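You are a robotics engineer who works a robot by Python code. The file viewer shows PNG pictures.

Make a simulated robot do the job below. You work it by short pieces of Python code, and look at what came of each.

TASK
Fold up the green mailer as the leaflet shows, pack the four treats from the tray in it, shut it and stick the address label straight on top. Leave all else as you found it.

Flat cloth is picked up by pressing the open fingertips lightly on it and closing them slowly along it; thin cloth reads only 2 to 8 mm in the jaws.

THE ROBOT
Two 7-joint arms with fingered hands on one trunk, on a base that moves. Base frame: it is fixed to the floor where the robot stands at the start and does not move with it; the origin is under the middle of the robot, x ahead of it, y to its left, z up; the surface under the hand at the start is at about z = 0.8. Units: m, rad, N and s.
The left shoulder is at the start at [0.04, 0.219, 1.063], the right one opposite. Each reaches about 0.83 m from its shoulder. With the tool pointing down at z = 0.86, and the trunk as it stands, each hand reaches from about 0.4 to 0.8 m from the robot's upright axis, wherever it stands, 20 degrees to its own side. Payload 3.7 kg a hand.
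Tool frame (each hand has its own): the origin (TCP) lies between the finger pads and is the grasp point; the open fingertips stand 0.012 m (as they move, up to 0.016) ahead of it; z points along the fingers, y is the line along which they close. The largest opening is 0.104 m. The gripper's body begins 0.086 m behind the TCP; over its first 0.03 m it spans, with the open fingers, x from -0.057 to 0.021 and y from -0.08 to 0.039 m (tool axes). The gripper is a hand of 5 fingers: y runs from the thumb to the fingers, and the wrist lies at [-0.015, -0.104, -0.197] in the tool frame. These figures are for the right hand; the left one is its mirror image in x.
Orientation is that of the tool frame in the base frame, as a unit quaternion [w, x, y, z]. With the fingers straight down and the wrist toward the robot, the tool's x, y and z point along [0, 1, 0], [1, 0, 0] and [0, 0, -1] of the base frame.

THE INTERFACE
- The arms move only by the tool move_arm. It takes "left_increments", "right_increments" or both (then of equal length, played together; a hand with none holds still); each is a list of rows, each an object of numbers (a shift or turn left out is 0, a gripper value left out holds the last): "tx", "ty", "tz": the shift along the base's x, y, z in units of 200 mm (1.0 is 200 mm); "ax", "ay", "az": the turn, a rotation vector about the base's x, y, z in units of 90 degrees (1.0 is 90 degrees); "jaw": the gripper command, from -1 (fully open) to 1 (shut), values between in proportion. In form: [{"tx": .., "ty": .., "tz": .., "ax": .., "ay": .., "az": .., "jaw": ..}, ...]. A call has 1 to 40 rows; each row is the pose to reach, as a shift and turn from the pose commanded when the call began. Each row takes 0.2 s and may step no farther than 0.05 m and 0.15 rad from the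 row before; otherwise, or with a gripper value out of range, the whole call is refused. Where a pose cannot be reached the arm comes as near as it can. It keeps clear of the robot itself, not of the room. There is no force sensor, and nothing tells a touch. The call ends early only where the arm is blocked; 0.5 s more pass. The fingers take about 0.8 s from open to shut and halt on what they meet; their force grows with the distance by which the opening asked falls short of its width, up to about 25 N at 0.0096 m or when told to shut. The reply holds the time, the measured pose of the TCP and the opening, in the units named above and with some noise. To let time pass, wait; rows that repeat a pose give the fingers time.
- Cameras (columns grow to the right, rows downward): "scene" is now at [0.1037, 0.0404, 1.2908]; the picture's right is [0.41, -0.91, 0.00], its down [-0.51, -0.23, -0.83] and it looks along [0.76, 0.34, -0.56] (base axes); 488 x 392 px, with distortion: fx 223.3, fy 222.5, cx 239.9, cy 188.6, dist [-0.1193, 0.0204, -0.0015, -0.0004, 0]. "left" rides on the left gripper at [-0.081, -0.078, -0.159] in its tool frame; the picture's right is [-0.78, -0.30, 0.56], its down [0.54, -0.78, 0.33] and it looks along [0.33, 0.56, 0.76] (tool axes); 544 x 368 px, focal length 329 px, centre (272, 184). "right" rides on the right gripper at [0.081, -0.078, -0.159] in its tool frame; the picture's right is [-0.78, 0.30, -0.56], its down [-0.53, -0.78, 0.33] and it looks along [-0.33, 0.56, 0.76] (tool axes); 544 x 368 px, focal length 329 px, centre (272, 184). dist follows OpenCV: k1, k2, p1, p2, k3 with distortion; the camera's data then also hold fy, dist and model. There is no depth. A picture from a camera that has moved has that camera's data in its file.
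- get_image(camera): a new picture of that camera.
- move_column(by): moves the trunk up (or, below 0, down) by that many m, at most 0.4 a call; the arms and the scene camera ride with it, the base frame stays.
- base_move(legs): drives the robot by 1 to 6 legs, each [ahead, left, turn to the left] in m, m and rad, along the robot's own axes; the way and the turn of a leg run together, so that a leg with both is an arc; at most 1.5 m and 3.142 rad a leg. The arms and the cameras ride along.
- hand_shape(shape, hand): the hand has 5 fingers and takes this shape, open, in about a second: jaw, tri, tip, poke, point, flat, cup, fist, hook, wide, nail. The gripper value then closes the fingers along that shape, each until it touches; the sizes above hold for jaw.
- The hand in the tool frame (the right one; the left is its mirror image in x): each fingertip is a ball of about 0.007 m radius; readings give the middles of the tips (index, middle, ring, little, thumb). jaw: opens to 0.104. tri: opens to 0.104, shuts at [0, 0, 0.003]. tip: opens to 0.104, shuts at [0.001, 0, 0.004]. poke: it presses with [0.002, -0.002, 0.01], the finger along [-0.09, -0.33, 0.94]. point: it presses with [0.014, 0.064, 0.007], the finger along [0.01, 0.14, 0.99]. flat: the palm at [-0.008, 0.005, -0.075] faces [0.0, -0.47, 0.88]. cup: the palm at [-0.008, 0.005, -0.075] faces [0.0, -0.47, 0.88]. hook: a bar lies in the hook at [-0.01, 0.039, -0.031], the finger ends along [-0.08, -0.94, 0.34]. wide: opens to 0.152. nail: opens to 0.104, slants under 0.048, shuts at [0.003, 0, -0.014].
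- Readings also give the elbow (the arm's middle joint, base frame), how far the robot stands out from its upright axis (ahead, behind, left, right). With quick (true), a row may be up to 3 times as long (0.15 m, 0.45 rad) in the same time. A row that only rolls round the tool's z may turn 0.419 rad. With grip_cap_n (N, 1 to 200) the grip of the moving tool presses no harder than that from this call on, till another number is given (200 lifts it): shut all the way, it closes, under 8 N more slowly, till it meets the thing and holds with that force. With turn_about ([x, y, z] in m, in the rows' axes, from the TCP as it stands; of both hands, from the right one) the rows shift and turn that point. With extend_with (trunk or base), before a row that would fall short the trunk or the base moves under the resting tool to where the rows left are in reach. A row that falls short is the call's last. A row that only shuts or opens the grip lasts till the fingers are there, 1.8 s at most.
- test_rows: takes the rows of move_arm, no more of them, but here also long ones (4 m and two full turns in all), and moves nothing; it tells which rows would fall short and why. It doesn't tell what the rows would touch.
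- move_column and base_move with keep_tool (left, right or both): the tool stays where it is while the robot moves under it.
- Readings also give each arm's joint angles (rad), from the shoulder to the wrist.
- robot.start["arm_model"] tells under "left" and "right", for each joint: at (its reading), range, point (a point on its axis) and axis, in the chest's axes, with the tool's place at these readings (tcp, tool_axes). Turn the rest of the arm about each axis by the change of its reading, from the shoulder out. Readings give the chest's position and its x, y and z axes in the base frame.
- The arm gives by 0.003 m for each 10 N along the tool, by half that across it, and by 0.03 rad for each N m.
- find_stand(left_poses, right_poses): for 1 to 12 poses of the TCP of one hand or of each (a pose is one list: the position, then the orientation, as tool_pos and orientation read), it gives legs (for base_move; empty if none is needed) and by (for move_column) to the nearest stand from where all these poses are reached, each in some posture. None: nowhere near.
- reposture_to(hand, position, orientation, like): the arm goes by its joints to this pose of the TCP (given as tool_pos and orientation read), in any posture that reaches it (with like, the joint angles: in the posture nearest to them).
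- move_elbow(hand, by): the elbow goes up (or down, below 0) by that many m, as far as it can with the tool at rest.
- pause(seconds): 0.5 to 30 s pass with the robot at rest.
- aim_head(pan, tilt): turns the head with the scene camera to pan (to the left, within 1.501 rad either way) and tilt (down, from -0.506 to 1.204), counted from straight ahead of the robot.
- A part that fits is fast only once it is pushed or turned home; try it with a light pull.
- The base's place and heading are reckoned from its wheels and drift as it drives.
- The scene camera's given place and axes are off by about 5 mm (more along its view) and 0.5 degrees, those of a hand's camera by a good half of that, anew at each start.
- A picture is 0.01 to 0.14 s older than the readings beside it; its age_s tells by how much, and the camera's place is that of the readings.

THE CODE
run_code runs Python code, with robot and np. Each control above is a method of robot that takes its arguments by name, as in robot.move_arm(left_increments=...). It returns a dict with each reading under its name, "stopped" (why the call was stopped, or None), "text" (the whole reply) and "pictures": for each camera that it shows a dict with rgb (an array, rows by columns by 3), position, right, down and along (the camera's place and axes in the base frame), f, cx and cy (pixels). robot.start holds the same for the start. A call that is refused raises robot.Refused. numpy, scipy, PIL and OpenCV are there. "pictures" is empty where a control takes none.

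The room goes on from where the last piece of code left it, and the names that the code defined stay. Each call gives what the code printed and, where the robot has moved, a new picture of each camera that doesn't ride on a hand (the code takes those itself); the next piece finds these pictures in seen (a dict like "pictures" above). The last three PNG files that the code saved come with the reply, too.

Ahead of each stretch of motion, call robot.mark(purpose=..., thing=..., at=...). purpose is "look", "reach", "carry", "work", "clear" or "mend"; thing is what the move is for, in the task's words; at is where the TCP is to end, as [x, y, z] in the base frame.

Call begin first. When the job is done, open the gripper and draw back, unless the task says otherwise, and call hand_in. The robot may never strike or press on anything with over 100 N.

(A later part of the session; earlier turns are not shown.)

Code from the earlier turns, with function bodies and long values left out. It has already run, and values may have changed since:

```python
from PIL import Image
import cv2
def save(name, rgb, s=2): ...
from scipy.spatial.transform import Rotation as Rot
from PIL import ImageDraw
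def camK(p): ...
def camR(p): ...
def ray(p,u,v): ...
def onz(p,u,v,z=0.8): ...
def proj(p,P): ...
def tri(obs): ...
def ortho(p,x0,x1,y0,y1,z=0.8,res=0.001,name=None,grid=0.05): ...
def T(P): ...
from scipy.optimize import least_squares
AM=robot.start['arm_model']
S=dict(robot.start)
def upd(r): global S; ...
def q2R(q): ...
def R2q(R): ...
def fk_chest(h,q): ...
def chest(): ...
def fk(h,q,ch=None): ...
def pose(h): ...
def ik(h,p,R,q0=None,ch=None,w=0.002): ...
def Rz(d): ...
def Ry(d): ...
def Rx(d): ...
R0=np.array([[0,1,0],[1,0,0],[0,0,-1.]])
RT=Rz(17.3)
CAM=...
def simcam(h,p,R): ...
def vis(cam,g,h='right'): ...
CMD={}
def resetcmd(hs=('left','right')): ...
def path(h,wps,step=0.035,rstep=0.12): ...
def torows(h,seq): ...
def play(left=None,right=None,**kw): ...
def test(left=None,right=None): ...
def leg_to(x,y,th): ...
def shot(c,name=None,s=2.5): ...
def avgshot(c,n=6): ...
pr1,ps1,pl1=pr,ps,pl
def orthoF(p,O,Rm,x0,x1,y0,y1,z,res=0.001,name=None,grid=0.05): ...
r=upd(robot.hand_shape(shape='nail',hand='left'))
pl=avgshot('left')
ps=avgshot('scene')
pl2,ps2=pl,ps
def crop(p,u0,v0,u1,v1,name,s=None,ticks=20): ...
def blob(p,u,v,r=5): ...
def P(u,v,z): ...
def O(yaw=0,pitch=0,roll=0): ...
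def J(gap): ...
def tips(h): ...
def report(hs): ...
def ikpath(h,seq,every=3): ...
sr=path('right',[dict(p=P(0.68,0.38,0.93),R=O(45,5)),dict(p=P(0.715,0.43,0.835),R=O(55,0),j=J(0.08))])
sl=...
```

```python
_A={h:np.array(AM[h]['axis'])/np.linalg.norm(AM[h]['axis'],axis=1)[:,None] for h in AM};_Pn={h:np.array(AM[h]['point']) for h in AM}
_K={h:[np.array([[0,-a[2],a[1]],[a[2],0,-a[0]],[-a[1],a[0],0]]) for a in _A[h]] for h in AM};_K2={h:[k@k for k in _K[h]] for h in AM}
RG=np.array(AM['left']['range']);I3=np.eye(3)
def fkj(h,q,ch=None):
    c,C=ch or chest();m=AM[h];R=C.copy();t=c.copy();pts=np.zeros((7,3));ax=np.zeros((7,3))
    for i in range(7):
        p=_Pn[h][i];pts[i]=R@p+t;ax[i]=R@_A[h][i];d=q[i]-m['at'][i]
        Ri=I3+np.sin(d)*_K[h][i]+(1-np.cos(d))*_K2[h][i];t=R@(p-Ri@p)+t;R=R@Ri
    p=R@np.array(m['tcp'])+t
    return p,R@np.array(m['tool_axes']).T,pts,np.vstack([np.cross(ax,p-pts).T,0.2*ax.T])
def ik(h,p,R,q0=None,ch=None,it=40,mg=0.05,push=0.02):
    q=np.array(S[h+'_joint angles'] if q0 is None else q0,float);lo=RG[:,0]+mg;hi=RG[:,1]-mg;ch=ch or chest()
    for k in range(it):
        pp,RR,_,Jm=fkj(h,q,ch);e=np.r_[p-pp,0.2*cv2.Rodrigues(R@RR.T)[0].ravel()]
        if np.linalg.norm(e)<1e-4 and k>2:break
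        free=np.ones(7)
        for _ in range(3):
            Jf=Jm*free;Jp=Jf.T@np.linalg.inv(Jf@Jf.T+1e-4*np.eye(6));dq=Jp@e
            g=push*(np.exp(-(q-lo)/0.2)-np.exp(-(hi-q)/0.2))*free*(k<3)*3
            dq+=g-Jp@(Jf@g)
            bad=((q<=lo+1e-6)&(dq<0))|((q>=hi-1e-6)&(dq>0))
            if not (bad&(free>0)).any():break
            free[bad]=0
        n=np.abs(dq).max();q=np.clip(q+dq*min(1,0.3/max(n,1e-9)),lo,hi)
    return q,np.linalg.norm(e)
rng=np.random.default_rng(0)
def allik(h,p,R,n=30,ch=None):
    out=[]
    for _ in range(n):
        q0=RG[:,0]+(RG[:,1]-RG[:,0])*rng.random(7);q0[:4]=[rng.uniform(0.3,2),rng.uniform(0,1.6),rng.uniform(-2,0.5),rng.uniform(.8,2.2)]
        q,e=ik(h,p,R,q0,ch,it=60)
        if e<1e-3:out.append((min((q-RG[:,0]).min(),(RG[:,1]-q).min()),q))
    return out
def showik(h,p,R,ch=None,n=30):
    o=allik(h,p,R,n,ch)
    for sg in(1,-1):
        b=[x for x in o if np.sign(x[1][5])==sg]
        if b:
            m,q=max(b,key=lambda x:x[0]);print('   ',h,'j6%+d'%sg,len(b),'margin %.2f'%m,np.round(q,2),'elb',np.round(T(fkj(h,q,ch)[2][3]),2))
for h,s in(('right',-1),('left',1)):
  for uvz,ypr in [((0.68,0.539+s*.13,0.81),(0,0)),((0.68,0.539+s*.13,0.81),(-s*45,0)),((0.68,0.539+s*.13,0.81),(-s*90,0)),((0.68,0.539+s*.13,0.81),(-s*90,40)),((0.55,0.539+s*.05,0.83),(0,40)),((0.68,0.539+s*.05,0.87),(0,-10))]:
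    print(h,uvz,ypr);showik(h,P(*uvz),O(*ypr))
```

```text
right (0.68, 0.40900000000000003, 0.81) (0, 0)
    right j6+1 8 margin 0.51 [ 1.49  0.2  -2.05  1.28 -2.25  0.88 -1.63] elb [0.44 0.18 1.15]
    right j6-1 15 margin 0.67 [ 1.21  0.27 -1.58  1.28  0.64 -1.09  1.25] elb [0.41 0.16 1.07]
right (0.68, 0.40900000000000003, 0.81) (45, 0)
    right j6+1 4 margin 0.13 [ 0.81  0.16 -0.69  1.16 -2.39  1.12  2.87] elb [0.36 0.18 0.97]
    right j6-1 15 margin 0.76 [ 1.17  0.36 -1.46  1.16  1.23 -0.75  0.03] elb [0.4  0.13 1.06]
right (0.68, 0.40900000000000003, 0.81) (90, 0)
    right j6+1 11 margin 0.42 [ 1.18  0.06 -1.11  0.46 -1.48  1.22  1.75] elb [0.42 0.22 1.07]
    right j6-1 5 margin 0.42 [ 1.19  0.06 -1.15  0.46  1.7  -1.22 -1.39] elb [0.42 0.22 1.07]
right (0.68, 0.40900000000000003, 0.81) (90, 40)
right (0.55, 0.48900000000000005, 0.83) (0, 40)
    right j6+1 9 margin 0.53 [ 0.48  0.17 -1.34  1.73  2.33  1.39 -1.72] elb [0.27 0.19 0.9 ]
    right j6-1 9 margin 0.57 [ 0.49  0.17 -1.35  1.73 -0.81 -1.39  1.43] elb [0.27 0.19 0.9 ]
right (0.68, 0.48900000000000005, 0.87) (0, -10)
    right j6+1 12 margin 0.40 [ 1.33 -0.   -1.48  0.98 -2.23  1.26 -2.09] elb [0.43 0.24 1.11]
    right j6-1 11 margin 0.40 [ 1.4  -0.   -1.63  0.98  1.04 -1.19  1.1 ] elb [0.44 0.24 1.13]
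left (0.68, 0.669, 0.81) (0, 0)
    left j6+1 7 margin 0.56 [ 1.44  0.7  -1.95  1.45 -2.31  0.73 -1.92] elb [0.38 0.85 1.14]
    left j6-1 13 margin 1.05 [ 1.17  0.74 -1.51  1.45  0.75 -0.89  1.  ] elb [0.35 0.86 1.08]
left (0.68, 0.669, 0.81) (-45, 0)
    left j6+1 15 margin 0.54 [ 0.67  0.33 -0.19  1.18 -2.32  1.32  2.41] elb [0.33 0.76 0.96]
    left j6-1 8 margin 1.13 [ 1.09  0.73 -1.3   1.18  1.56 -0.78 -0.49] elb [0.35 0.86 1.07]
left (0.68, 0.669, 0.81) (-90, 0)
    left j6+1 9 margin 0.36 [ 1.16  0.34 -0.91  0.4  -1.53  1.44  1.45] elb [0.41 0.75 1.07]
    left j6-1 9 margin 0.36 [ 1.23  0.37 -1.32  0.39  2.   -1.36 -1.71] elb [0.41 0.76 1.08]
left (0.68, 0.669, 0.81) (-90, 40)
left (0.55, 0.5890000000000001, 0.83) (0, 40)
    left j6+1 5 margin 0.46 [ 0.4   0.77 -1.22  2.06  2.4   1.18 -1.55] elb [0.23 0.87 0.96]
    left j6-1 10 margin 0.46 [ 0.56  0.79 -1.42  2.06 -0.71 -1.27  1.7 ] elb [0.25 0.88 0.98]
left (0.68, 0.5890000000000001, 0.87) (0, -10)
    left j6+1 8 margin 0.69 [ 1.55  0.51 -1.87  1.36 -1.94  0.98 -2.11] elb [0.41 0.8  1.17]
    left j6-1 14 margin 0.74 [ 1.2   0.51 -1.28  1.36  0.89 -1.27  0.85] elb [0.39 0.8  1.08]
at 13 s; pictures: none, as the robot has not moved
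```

```python
pt,Rt=P(0.69,0.41,0.93),O(40,0)
qt,e=ik('right',pt,Rt,[1.17,0.36,-1.46,1.16,1.23,-0.75,0.03]);print(qt,e)
q0=np.array(S['right_joint angles'])
for s in np.linspace(0,1,11):
    p,R,pts,_=fkj('right',q0+(qt-q0)*s);print(round(s,1),T(p),'cam',T(p+R@CAM['right'][0]),'wrist',T(pts[5]))
sl=path('left',[dict(p=P(0.53,0.78,1.03),R=O(-5,0),j=J(0.085),n=6),dict(p=P(0.56,0.66,0.92),R=O(-10,10),j=J(0.06),n=5),dict(p=P(0.505,0.585,0.84),R=O(-10,30),j=J(0.04),n=5)])
test(left=sl);ikpath('left',sl)
```

```text
[ 1.3699  0.396  -1.4116  1.2941  1.2398 -0.963   0.2169] 1.185376510216876e-05
0.0 [0.6037 0.2371 1.1687] cam [0.4818 0.3868 1.194 ] wrist [0.4095 0.3226 1.2391]
0.1 [0.585  0.2964 1.0787] cam [0.4883 0.4143 1.1999] wrist [0.4322 0.332  1.2381]
0.2 [0.5413 0.3785 1.0332] cam [0.5094 0.4299 1.2183] wrist [0.4547 0.34   1.2358]
0.3 [0.5055 0.467  1.0457] cam [0.5465 0.4275 1.2319] wrist [0.4772 0.3464 1.2318]
0.4 [0.5072 0.5374 1.1029] cam [0.5889 0.4091 1.2245] wrist [0.4995 0.3509 1.226 ]
0.5 [0.5574 0.5687 1.1693] cam [0.6198 0.3856 1.1913] wrist [0.5216 0.3533 1.2178]
0.6 [0.6409 0.5548 1.2044] cam [0.6272 0.3705 1.1431] wrist [0.5434 0.3536 1.2069]
0.7 [0.7237 0.5083 1.1828] cam [0.6122 0.3721 1.0995] wrist [0.5646 0.3515 1.1927]
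0.8 [0.769  0.4544 1.1076] cam [0.5884 0.3883 1.0766] wrist [0.5847 0.347  1.1749]
0.9 [0.756  0.4176 1.0093] cam [0.5736 0.4088 1.077 ] wrist [0.6033 0.3403 1.1532]
1.0 [0.69 0.41 0.93] cam [0.5782 0.4219 1.089 ] wrist [0.6196 0.3314 1.1272]
every row is in reach
left fingertips at the last pose, as now bent (base frame): [[0.359, 0.714, 0.869], [0.281, 0.713, 0.881], [0.272, 0.728, 0.886], [0.266, 0.738, 0.89], [0.258, 0.701, 0.81]]
0 [0.398 0.827 1.106] e 0.0000 [ 0.99  2.04 -0.65  2.34  1.75 -1.08  0.48] [0.02 0.95 1.27]
3 [0.477 0.799 1.061] e 0.0000 [ 0.75  1.62 -0.47  2.23  1.4  -1.23  0.63] [0.14 0.98 1.2 ]
6 [0.536 0.756 1.008] e 0.0000 [ 0.73  1.25 -0.52  2.15  1.09 -1.34  0.64] [0.21 0.96 1.11]
9 [0.554 0.684 0.942] e 0.0000 [ 0.62  1.05 -0.67  2.2   0.71 -1.24  0.77] [0.24 0.93 1.05]
12 [0.538 0.63  0.888] e 0.0000 [ 0.4   0.94 -0.76  2.28  0.21 -1.12  0.95] [0.22 0.91 1.  ]
15 [0.505 0.585 0.84 ] e 0.0000 [ 0.09  0.79 -0.83  2.26 -0.42 -0.97  1.15] [0.16 0.88 0.95]
at 15 s; pictures: scene
```

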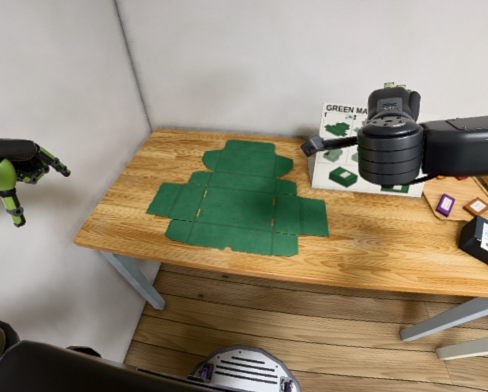

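```python
robot.mark(purpose='reach',thing='green mailer',at=pt.tolist())
try:
    r=upd(robot.reposture_to(hand='right',position=pt.tolist(),orientation=R2q(Rt),like=qt.tolist()));print(r['stopped'])
    CMD['right'].update(p=pt,R=Rt);report(['right'])
    sr=path('right',[dict(p=P(0.715,0.43,0.83),R=O(50,0),j=J(0.08),n=6)])
    robot.mark(purpose='reach',thing='front wall of the green mailer',at=P(0.505,0.585,0.84).tolist())
    play(left=sl,right=sr)
    print(S['text'])
    pl=avgshot('left');save('left',pl['rgb'],2.5);pr=avgshot('right');save('right',pr['rgb'],2.5)
except robot.Refused as e: print(e)
```

```text
None
right T [0.6904 0.4092 0.9299] err mm [ 0.4 -0.8 -0.1] rot [0.2 0.  0.1] gap 0.1037 q [ 1.39  0.41 -1.45  1.3   1.26 -0.93  0.22] elb [0.42 0.11 1.13]
    index [0.731  0.4513 0.9271] thumb [0.6451 0.371  0.9283] tool [0.0061, 0.0581, 0.0029] [-0.0001, -0.0593, 0.0015]
left T [0.5057 0.5838 0.8416] err mm [ 0.7 -1.2  1.6] rot [ 0.1  0.2 -0.1] gap 0.04 q [ 0.11  0.8  -0.84  2.26 -0.42 -0.98  1.15] elb [0.17 0.87 0.95]
    index [0.5212 0.5787 0.8676] thumb [0.4741 0.5887 0.8407] tool [-0.0023, 0.0269, -0.0146] [-0.0007, -0.0282, -0.0151]
right T [0.7157 0.4286 0.8311] err mm [ 0.7 -1.4  1.1] rot [ 0.  -0.2 -0.3] gap 0.0809 q [ 1.22  0.22 -1.4   0.89  1.42 -0.79 -0.28] elb [0.42 0.18 1.08]
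    index [0.742  0.4686 0.8278] thumb [0.6849 0.3931 0.8274] tool [0.0058, 0.0475, 0.0034] [0.0006, -0.0471, 0.0036]
t: 25.7
left_tool_pos: [0.3092, 0.7078, 0.8416]
left_orientation: [0.169, 0.639, 0.725, 0.193]
left_finger_gap: 0.04
left_shape: nail
left_fingertips: [[-0.0023, 0.0269, -0.0146], [0.01, -0.0038, -0.0461], [0.0252, -0.0081, -0.0566], [0.0363, -0.0085, -0.0619], [-0.0007, -0.0282, -0.0151]]
left_joint angles: [0.106, 0.796, -0.845, 2.265, -0.421, -0.984, 1.154]
left_elbow: [-0.1021, 0.8845, 0.9537]
right_tool_pos: [0.5559, 0.6221, 0.8311]
right_orientation: [0.001, 0.199, 0.98, 0.001]
right_finger_gap: 0.0809
right_shape: jaw
right_fingertips: [[0.0058, 0.0475, 0.0034], [-0.0112, 0.0462, 0.0038], [-0.0271, 0.0481, 0.0001], [-0.0431, 0.0474, -0.0142], [0.0006, -0.0471, 0.0036]]
right_joint angles: [1.218, 0.215, -1.401, 0.892, 1.415, -0.794, -0.284]
right_elbow: [0.3509, 0.2944, 1.0763]
left joints allow a turn about the tool's z of: [1.571, -1.745]
right joints allow a turn about the tool's z of: [1.745, -0.349]
trunk travel left (down, up): [-0.419, 0.053]
robot x, y, heading: [-0.049, 0.4482, 0.296]
stands out: [0.705, 0.33, 0.512, 0.339]
chest position: [-0.0494, 0.4503, 1.1819]
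chest axes: [[0.9562, 0.2927, -0.0021], [-0.2927, 0.9562, -0.0008], [0.0017, 0.0014, 1.0]]
head pan, tilt: [0.152, 0.799]
at 26 s; pictures: scene, left.png, right.png
```

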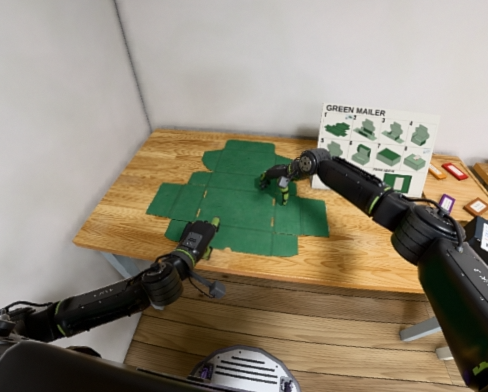

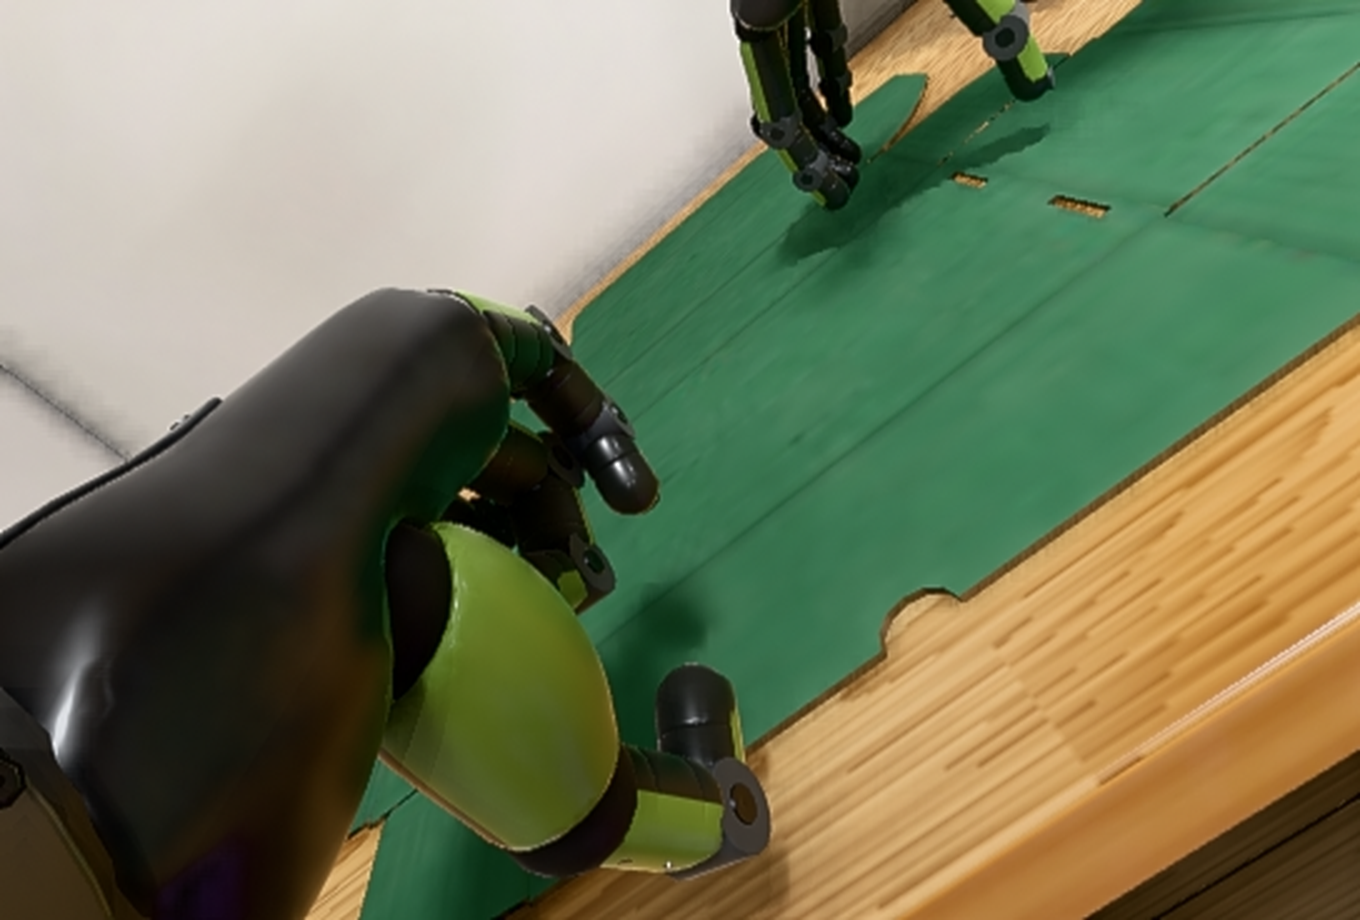

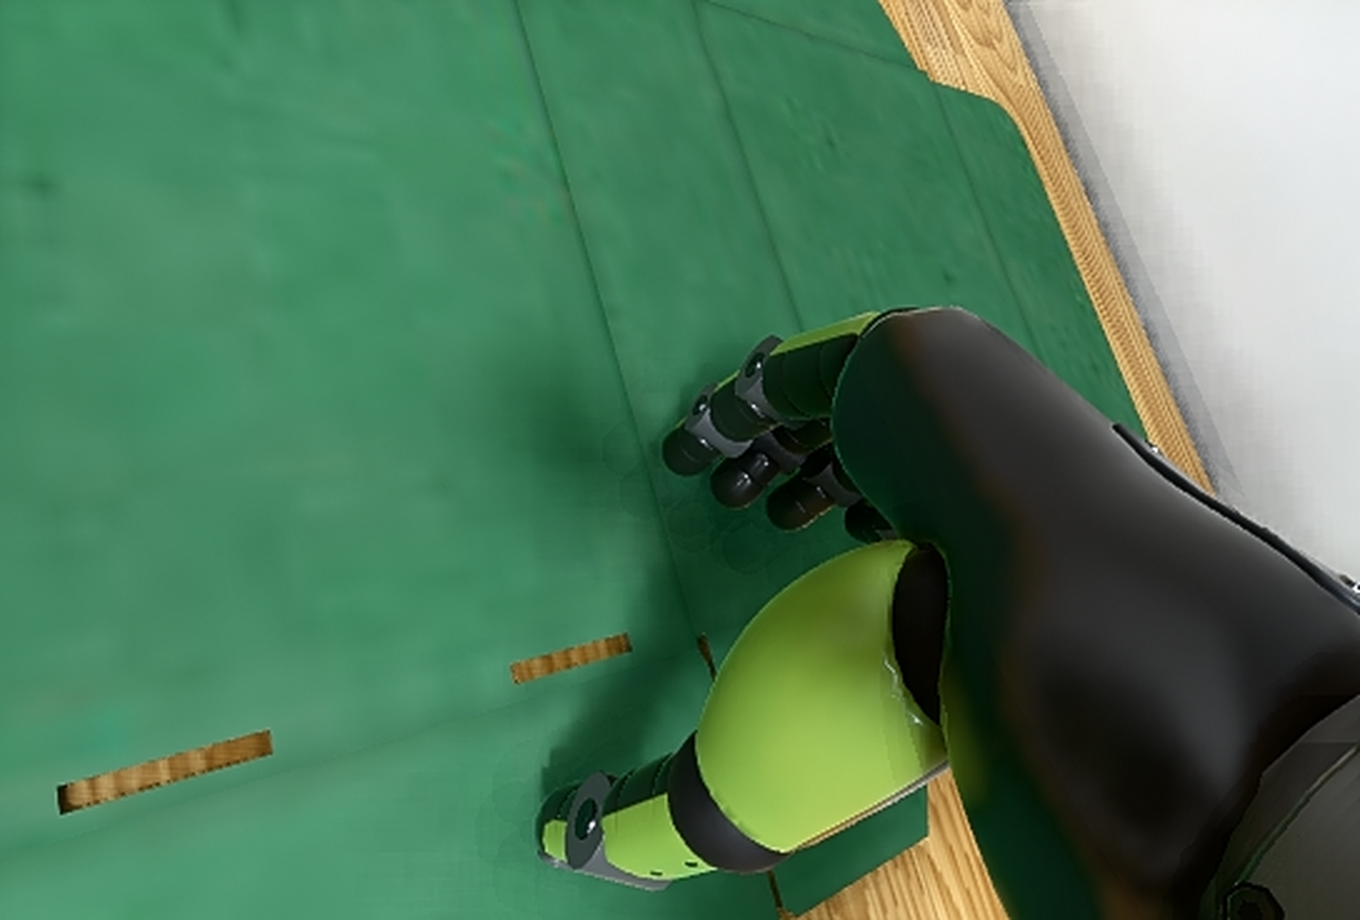

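```python
pl3,pr3=pl,pr
def mark(p,pts,box,name,lines=None,s=None):
    u0,v0,u1,v1=box;s=s or min(1400/(u1-u0),1000/(v1-v0));im=crop(p,*box,None,s=s);D=ImageDraw.Draw(im)
    for X in pts:
        u,v=proj(p,RT@np.array(X));x,y=(u-u0+.5)*s,(v-v0+.5)*s
        if np.isfinite(x):D.ellipse([x-3,y-3,x+3,y+3],outline='red',width=2)
    for L in lines or []:
        L=np.array(L);L=np.concatenate([np.linspace(L[i],L[i+1],8) for i in range(len(L)-1)])
        uv=(proj(p,L@RT.T)-[u0,v0]+.5)*s;uv=uv[np.isfinite(uv[:,0])]
        if len(uv)>1:D.line([tuple(x) for x in uv],fill=(255,255,0),width=1)
    im.save(name+'.png')
mark(pl,list(tips('left')),(200,150,400,368),'a')
mark(pl,list(tips('right')),(280,0,480,110),'b')
mark(pr,list(tips('right')),(190,130,380,368),'c')
for a,b in [((1078,206),(165,772)),((968,180),(571,658))]:
    X,e=tri([(pl,a[0]/2.5-.3,a[1]/2.5-.3),(pr,b[0]/2.5-.3,b[1]/2.5-.3)]);print(T(X),e)
for uv in [(960,600),(750,748),(1355,318),(885,655)]:print(T(onz(pl,uv[0]/2.5-.3,uv[1]/2.5-.3,0.795)))
```

```text
[0.6142 0.4263 0.8086] [array([-0.9,  0.4]), array([-0.5,  1.7])]
[0.6971 0.4267 0.8094] [array([-0.6,  0.3]), array([-0.2,  1.1])]
[0.509  0.5355 0.795 ]
[0.5093 0.6025 0.795 ]
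[0.5094 0.4272 0.795 ]
[0.5085 0.5588 0.795 ]
at 26 s; pictures: a.png, b.png, c.png
```

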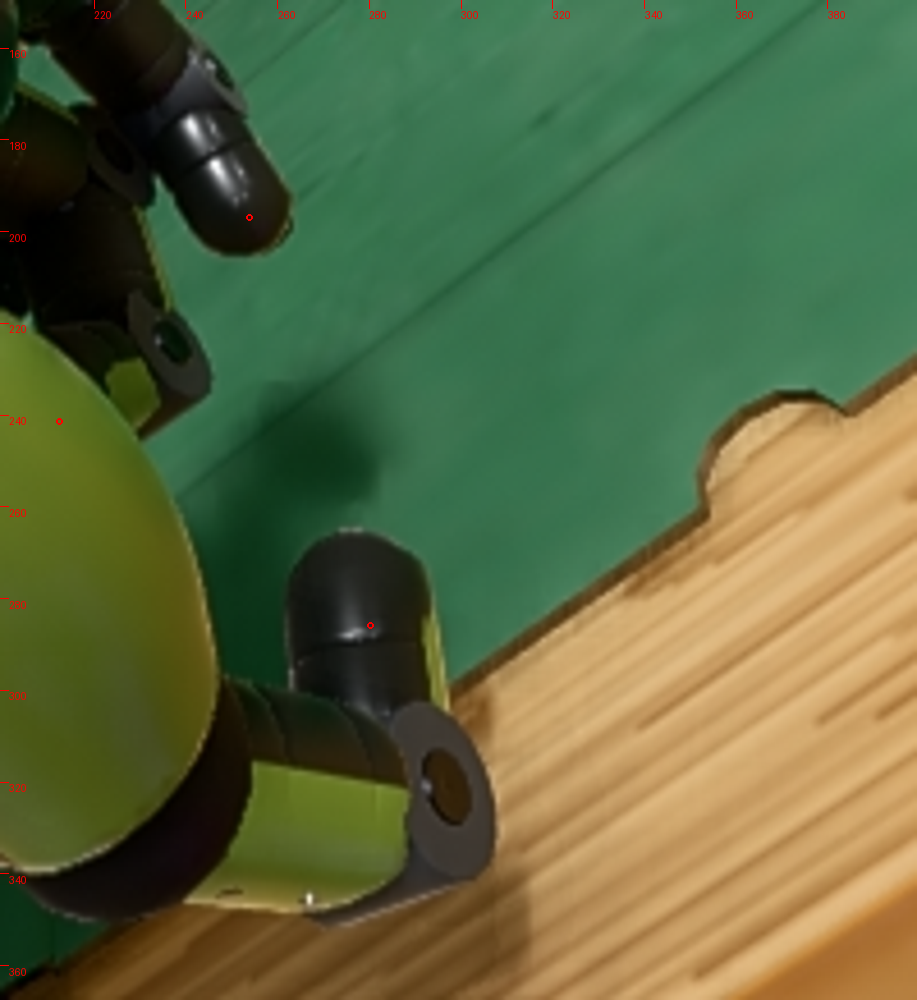

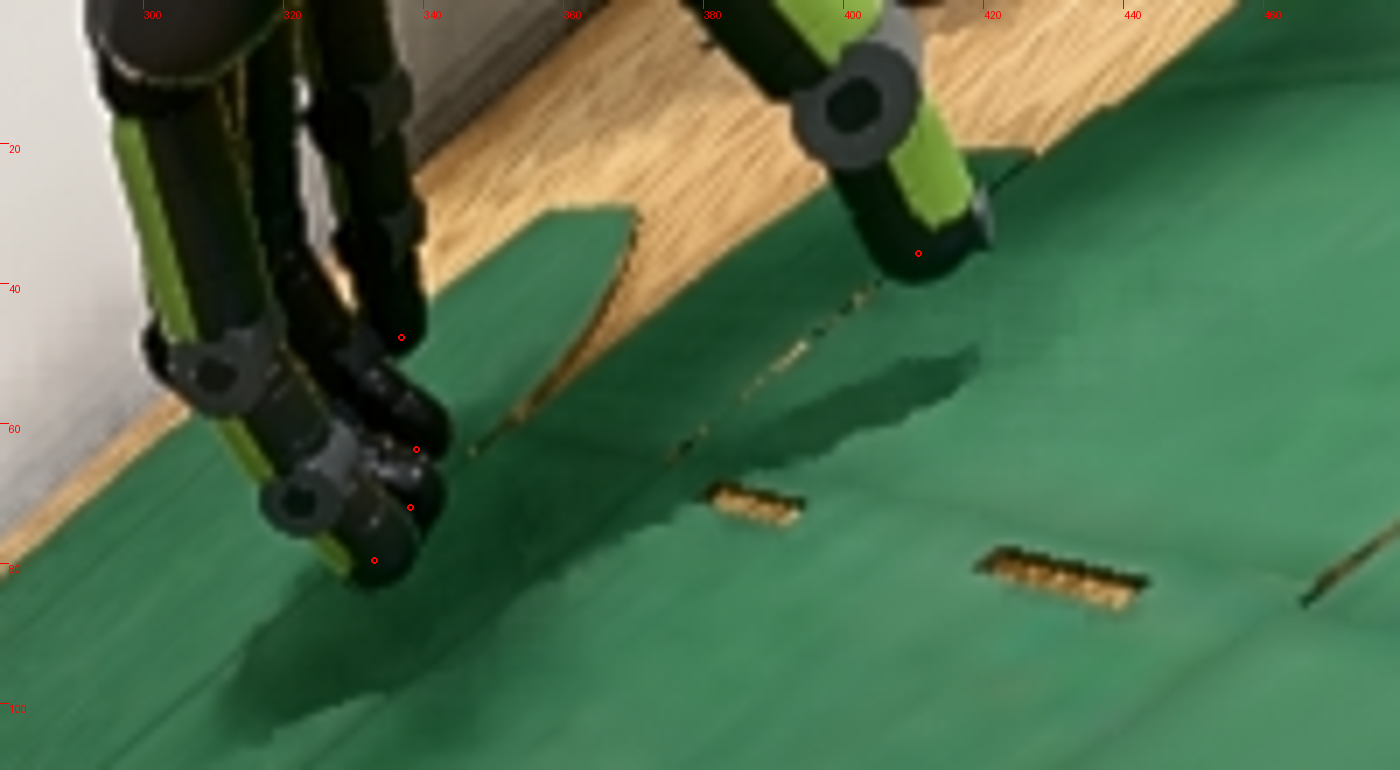

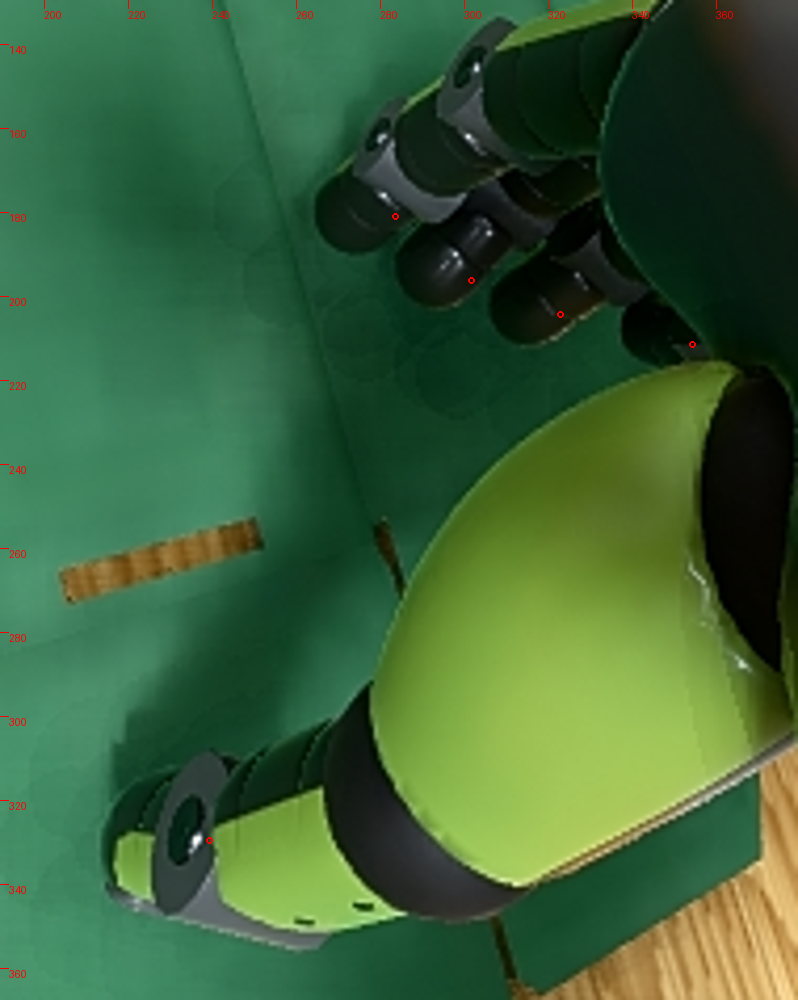

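```python
robot.mark(purpose='work',thing='green mailer (hold its floor down)',at=P(0.715,0.43,0.805).tolist())
for z in [0.816,0.810,0.806,0.803,0.800]:
    play(right=path('right',[dict(p=P(0.715,0.43,z))]))
    if pose('right')[0][2]-z>0.0028:break
print(S['right_fingertips'])
```

```text
right T [0.7147 0.4282 0.8154] err mm [-0.3 -1.8 -0.6] rot [ 0.  -0.2 -0.3] gap 0.0809 q [ 1.19  0.2  -1.4   0.85  1.42 -0.78 -0.32] elb [0.42 0.18 1.07]
    index [0.741  0.4682 0.8121] thumb [0.6838 0.3927 0.8117] tool [0.0058, 0.0475, 0.0034] [0.0006, -0.0471, 0.0036]
right T [0.7168 0.4317 0.8155] err mm [1.8 1.7 5.5] rot [ 0.3 -0.4 -0. ] gap 0.0802 q [ 1.19  0.19 -1.39  0.84  1.42 -0.77 -0.33] elb [0.42 0.18 1.07]
    index [0.7429 0.4718 0.8125] thumb [0.6861 0.396  0.8115] tool [0.0058, 0.0475, 0.0034] [0.0006, -0.0471, 0.0036]
[[0.0058, 0.0475, 0.0034], [-0.011, 0.0467, 0.0037], [-0.0271, 0.0481, 0.0001], [-0.0431, 0.0474, -0.0142], [0.0006, -0.0471, 0.0036]]
at 27 s; pictures: scene
```

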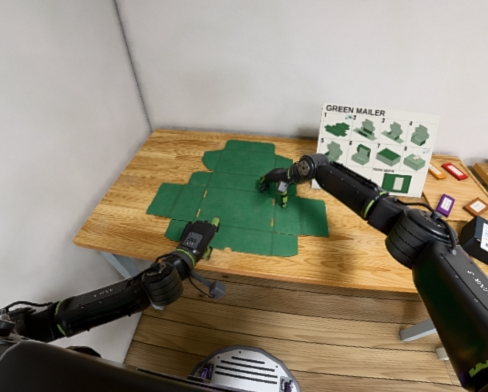

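```python
for i in range(4):
    p_=shot('left');print(T(pose('right')[0]),T(pose('left')[0]),S['chest position'],p_['position'])
pl=avgshot('left');pr=avgshot('right');pl4,pr4=pl,pr
mark(pl,list(tips('right')),(280,20,480,130),'b');save('right',pr['rgb'],2.5)
```

```text
[0.7168 0.4317 0.8155] [0.5052 0.5839 0.8417] [-0.0508, 0.4499, 1.182] [0.1719 0.6093 0.9419]
[0.7168 0.4317 0.8155] [0.5052 0.5839 0.8417] [-0.0508, 0.4499, 1.182] [0.1719 0.6093 0.9419]
[0.7168 0.4317 0.8155] [0.5052 0.5839 0.8417] [-0.0508, 0.4499, 1.182] [0.1719 0.6093 0.9419]
[0.7168 0.4317 0.8155] [0.5052 0.5839 0.8417] [-0.0508, 0.4499, 1.182] [0.1719 0.6093 0.9419]
at 27 s; pictures: b.png, right.png
```

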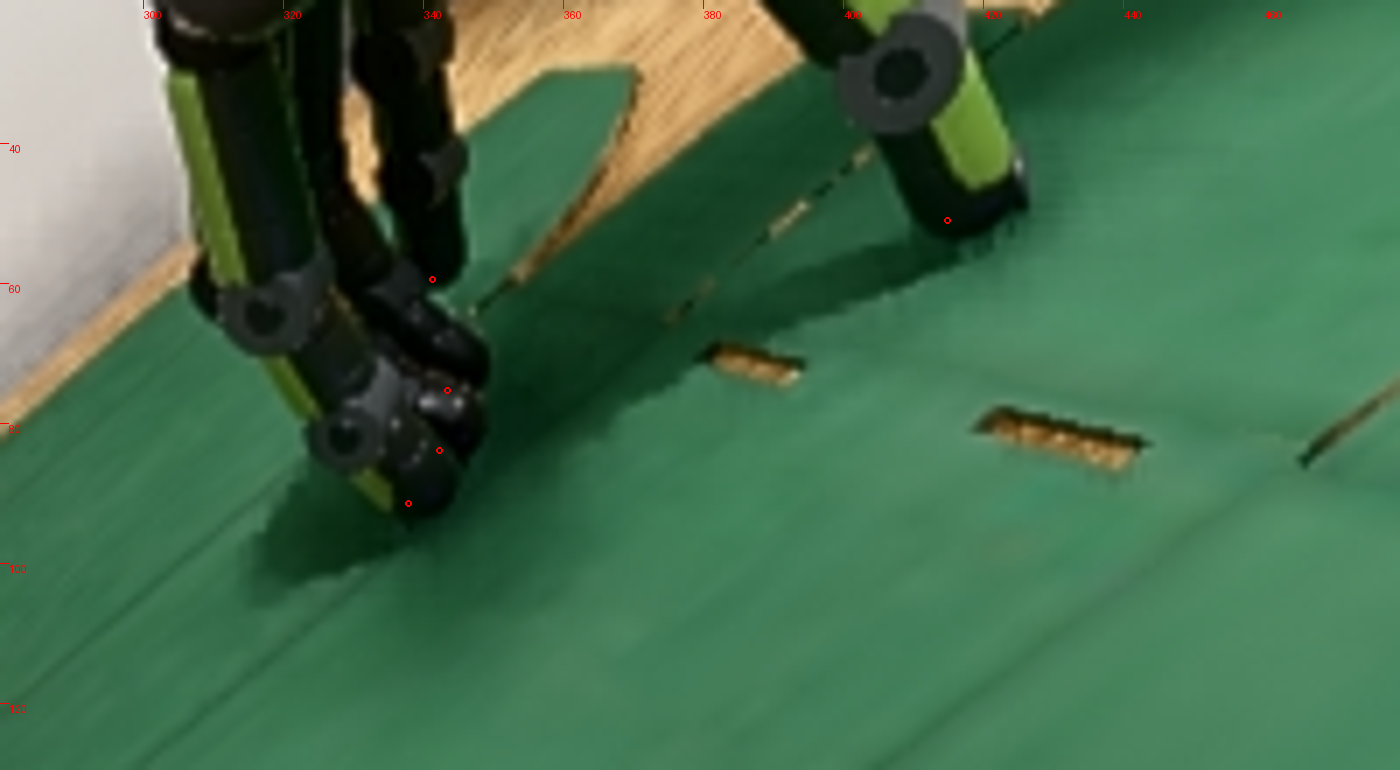

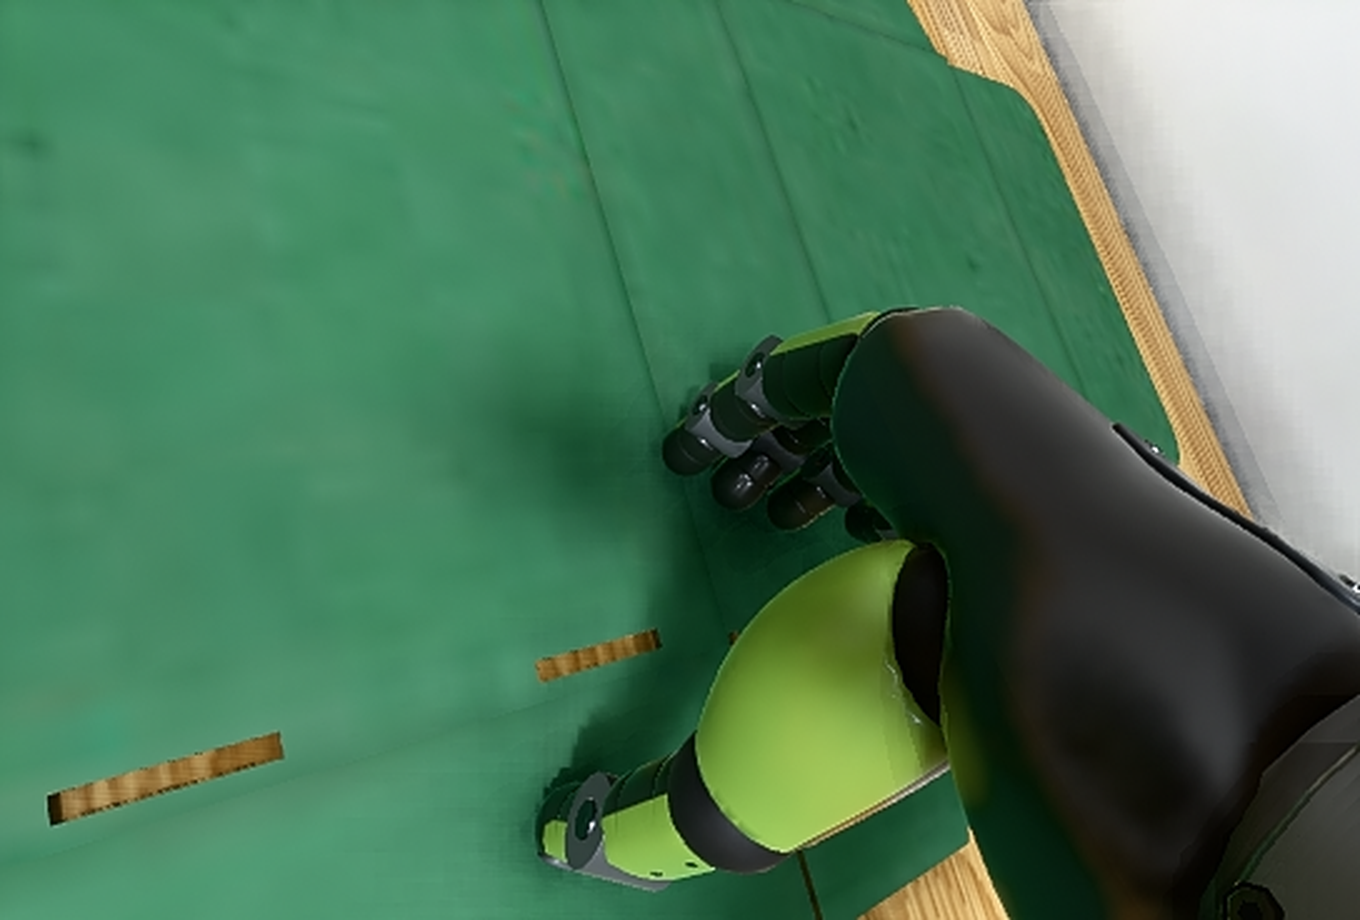

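```python
from scipy.ndimage import map_coordinates,gaussian_filter
def greenness(p):
    a=p['rgb'].astype(float);return (a[...,1]-a[...,0])/(a.sum(-1)+30)
def corr(p,c):
    q=dict(p);M=camR(p);q['position']=np.array(p['position'])+M.T@c[:3];M=Rot.from_rotvec(c[3:]).as_matrix()@M
    q['right'],q['down'],q['along']=M;return q
views=[('scene',ps1),('scene',ps2),('left',pl1),('left',pl2),('left',pl3),('left',pl4),('right',pr3),('right',pr4)]
G0=dict(u=0.667,v=0.537,th=0.,af=0.166,be=0.206,bi=0.303,ai=0.077,asd=0.084,bd=0.193,bt=0.114,at=0.405,bs=0.123,as_=0.044)
keys=list(G0)
def segs(g):
    L=[]
    for s in(1,-1):
        L+=[((-g['af'],s*.02),(-g['af'],s*.12)),((-.14,s*g['be']),(-.092,s*g['be'])),((.092,s*g['be']),(.14,s*g['be'])),
            ((-.022,s*g['bi']),(.022,s*g['bi'])),((-g['ai']-.0025,s*.23),(-g['ai'],s*.295)),((g['ai']+.0025,s*.23),(g['ai'],s*.295)),
            ((.245,s*g['bd']),(.285,s*g['bd'])),((.34,s*g['bt']),(.385,s*g['bt'])),((g['at'],0),(g['at'],s*.095))]
    return L
def B2W(g,ab,z=0.802):
    ab=np.atleast_2d(ab);c,s=np.cos(g['th']),np.sin(g['th'])
    return np.c_[g['u']+c*ab[:,0]-s*ab[:,1],g['v']+s*ab[:,0]+c*ab[:,1],np.full(len(ab),z)]@RT.T
x=np.r_[[G0[k] for k in keys],np.zeros(18),np.zeros(6*len(views))];ci={'scene':0,'left':1,'right':2};nk=len(keys)
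def cam_of(x,i): return corr(views[i][1],x[nk+6*ci[views[i][0]]:][:6]+x[nk+18+6*i:][:6])
# fingertip ball centres in own camera: (view,tip point,u,v)
tipobs=[(6,P(0.742,0.4686,0.8278),274.5,180),(6,P(0.6849,0.3931,0.8274),227,332),(4,P(0.5212,0.5787,0.8676),251,193),(4,P(0.4741,0.5887,0.8407),277,280),
        (4,P(0.742,0.4686,0.8278),332,77),(4,P(0.6849,0.3931,0.8274),411,32),(5,P(0.7429,0.4718,0.8125),337.5,88),(5,P(0.6861,0.396,0.8115),417,45.5)]
for rad in(14,8,4,3):
    g=dict(zip(keys,x));E=[];SL=[]
    for i,(c,p) in enumerate(views):
        cam=cam_of(x,i);gr=gaussian_filter(greenness(p),0.6);br=p['rgb'].astype(float)
        for k,(A,B) in enumerate(segs(g)):
            uvA,uvB=proj(cam,B2W(g,[A,B]))
            if not np.isfinite(uvA+uvB).all():continue
            d=uvB-uvA;n=np.array([-d[1],d[0]])/np.linalg.norm(d)
            for s in np.linspace(0.1,0.9,5):
                m=proj(cam,B2W(g,np.array(A)+(np.array(B)-A)*s))[0]
                if not(rad<m[0]<p['rgb'].shape[1]-rad and rad<m[1]<p['rgb'].shape[0]-rad):continue
                rr=rad*(0.6 if c=='scene' else 1)+1;t=np.linspace(-rr,rr,61);pr_=map_coordinates(gr,[m[1]+n[1]*t,m[0]+n[0]*t],order=1)
                if pr_[0]<pr_[-1]:t=t[::-1];pr_=pr_[::-1]
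                if pr_[0]>0.1 and pr_[-1]<-0.04 and map_coordinates(br[...,0],[[m[1]+n[1]*t[-1]],[m[0]+n[0]*t[-1]]])[0]>120:
                    th_=(pr_[0]+pr_[-1])/2;j=np.argmax(pr_<th_);tt=np.interp(th_,[pr_[j],pr_[j-1]],[t[j],t[j-1]]);E.append((i,k,m+n*tt))
        for sa in(1,-1):
            for sb in(1,-1):
                u,v=proj(cam,B2W(g,[sa*g['as_'],sb*g['bs']]))[0];r_={'scene':6,'left':14,'right':52}[c]
                if c=='right' and sa>0:r_=32
                if np.isfinite(u) and r_<u<p['rgb'].shape[1]-r_ and r_<v<p['rgb'].shape[0]-r_ and not(i in(4,5) and sb>0) and not(c=='right' and sb>0):
                    u0,v0=int(u),int(v);w=(greenness(p)[v0-r_:v0+r_+1,u0-r_:u0+r_+1]<(0.06 if c=='scene' else 0.0))&(br[v0-r_:v0+r_+1,u0-r_:u0+r_+1,0]>br[v0-r_:v0+r_+1,u0-r_:u0+r_+1,2]+8)
                    if w.sum()>3:yy,xx=np.nonzero(w);SL.append((i,sa,sb,np.array([xx.mean()+u0-r_,yy.mean()+v0-r_])))
    def f(x):
        g=dict(zip(keys,x));cams=[cam_of(x,i) for i in range(len(views))];W_=B2W(g,np.array(segs(g)).reshape(-1,2),0.803);UV=[proj(c,W_).reshape(-1,2,2) for c in cams];r=[]
        for i,k,m in E:
            A,B=UV[i][k];d=B-A;r.append((d[0]*(m-A)[1]-d[1]*(m-A)[0])/np.linalg.norm(d)/1.2)
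        for i,sa,sb,m in SL:r+=list((proj(cams[i],B2W(g,[sa*g['as_'],sb*g['bs']]))[0]-m)/1.0)
        for i,X,u,v in tipobs:r+=list((proj(cams[i],X)-[u,v])/2)
        r+=list(x[nk:nk+18]/np.r_[[.005,.005,.008,.009,.009,.009],[.003]*3+[.006]*3,[.003]*3+[.006]*3])
        r+=list(x[nk+18:]/np.tile([.0012]*3+[.002]*3,len(views)));r+=list((x[:nk]-[G0[k] for k in keys])/0.02)
        return np.nan_to_num(r)
    s=least_squares(f,x,loss='soft_l1',x_scale=0.002,max_nfev=12);x=s.x;print(len(E),len(SL),np.sqrt(np.mean(s.fun**2)))
G=dict(zip(keys,x));print({k:round(float(v),4) for k,v in G.items()});CC={c:x[nk+6*i:nk+6*i+6] for c,i in ci.items()};print(CC)
print([np.round(proj(cam_of(x,i),X)-[u,v],1) for i,X,u,v in tipobs])
orthoF(cam_of(x,1),np.zeros(3),RT,0.42,1.12,0.2,0.88,0.803,0.0006,'o1');orthoF(cam_of(x,3),np.zeros(3),RT,0.42,1.0,0.45,0.88,0.803,0.0005,'o2');orthoF(cam_of(x,6),np.zeros(3),RT,0.58,1.12,0.3,0.7,0.803,0.0005,'o3')
```

```text
256 17 0.5121927650959308
310 19 0.25818665214351555
323 19 0.23810345889228843
346 19 0.23252799671099095
{'u': 0.6635, 'v': 0.548, 'th': 0.001, 'af': 0.1643, 'be': 0.2021, 'bi': 0.2988, 'ai': 0.075, 'asd': 0.084, 'bd': 0.19, 'bt': 0.1108, 'at': 0.3988, 'bs': 0.1226, 'as_': 0.0432}
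{'scene': array([-0.0035,  0.0029,  0.0035, -0.0039,  0.0084,  0.0044]), 'left': array([ 0.0016,  0.0019,  0.002 ,  0.0034,  0.0042, -0.0017]), 'right': array([0.0041, 0.0001, 0.0017, 0.0041, 0.0001, 0.0017])}
[array([ 1. , -0.3]), array([ 1.1, -1.9]), array([1.1, 0.1]), array([1.3, 2.6]), array([ 1.2, -0.8]), array([ 0.4, -0.9]), array([ 0.7, -0. ]), array([-1.1,  1.1])]
at 27 s; pictures: o1.png, o2.png, o3.png
```

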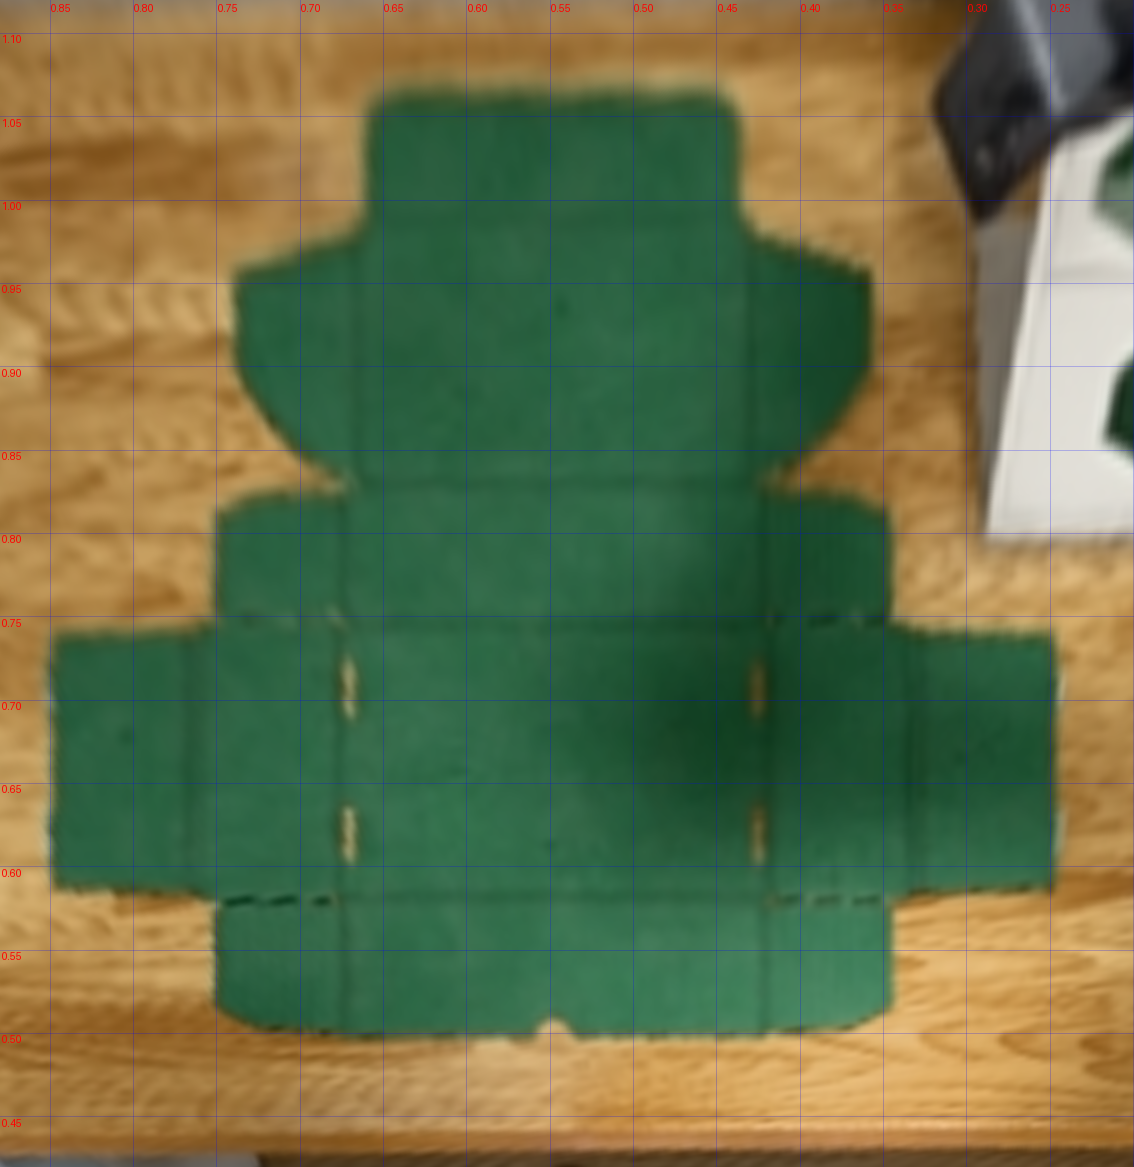

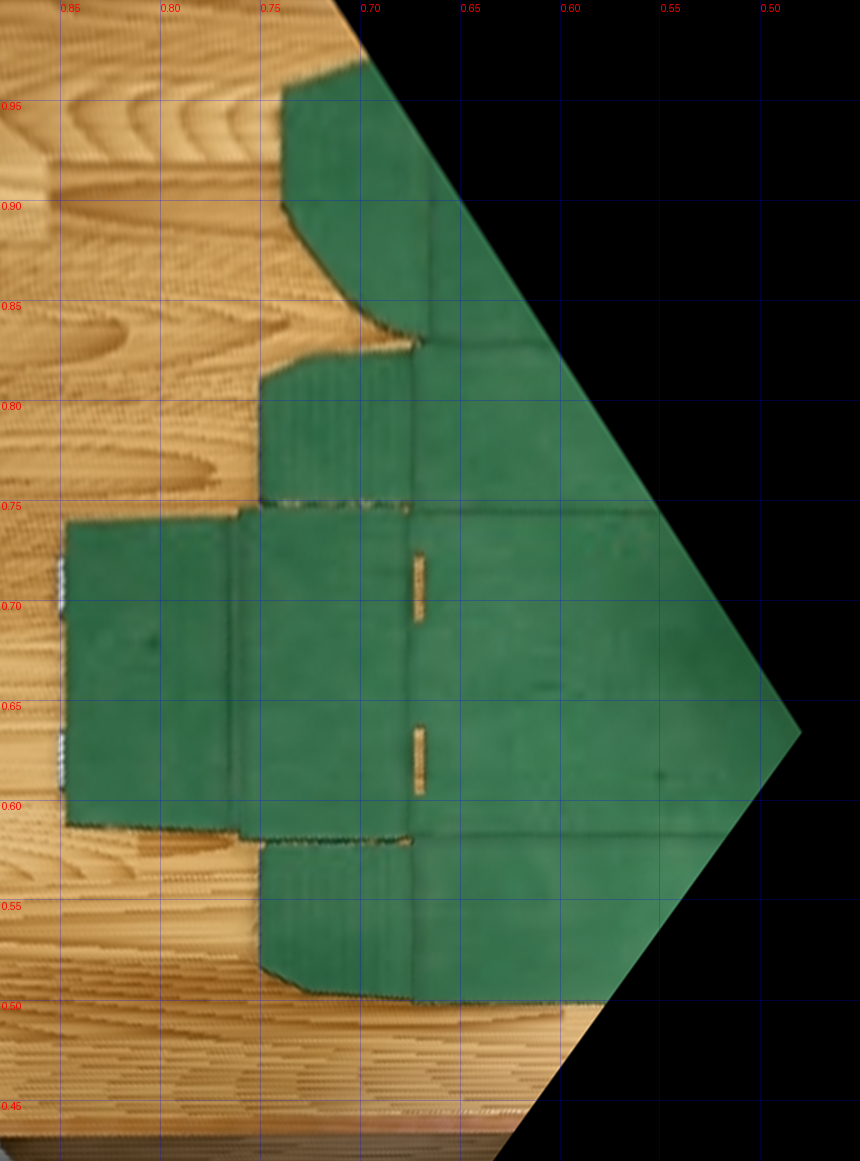

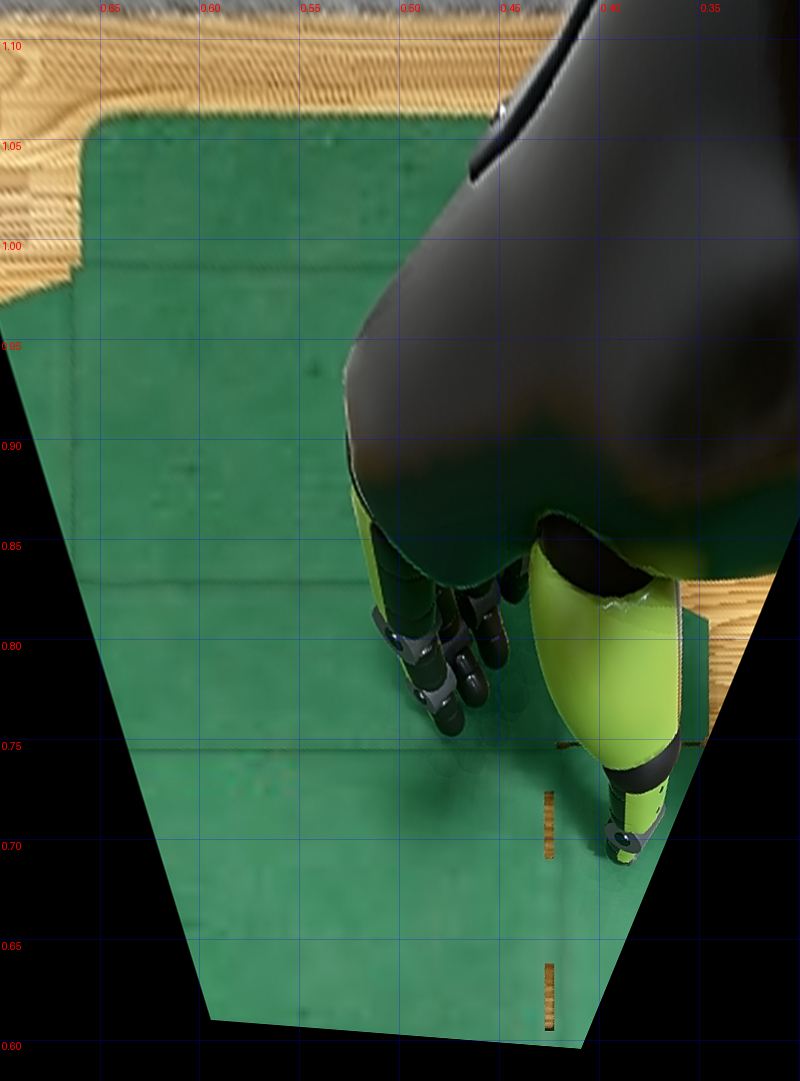

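```python
_shot0=shot
def shot(c,name=None,s=2.5):
    p=corr(_shot0(c),CC[c])
    if name:save(name,p['rgb'],s)
    return p
def look(*cs,s=2.5):
    global pl,pr,ps
    for c in cs:
        p=avgshot(c,4);save(c,p['rgb'],s)
        if c=='left':pl=p
        elif c=='right':pr=p
        else:ps=p
def tcp_for(tip_T,R,off): return RT@np.array(tip_T,float)-R@np.array(off)
THN=np.array([-0.0007,-0.0282,-0.0151])
Rl=O(-10,28)
sr=path('right',[dict(p=P(0.713,0.43,0.8115),n=1),dict(p=P(0.623,0.43,0.8115),n=7)])
sl=path('left',[dict(p=tcp_for([0.40,0.61,0.84],Rl,THN),R=Rl,n=7)])
test(left=sl+[(tcp_for([0.39,0.61,0.787],Rl,THN),Rl,sl[-1][2]),(tcp_for([0.426,0.61,0.787],Rl,THN),Rl,sl[-1][2])],right=sr)
```

```text
every row is in reach
left fingertips at the last pose, as now bent (base frame): [[0.275, 0.713, 0.814], [0.231, 0.718, 0.828], [0.221, 0.733, 0.835], [0.217, 0.743, 0.84], [0.226, 0.707, 0.789]]
right fingertips at the last pose, as now bent (base frame): [[0.48, 0.641, 0.807], [0.495, 0.634, 0.807], [0.51, 0.63, 0.811], [0.525, 0.623, 0.825], [0.448, 0.551, 0.808]]
at 27 s; pictures: scene
```

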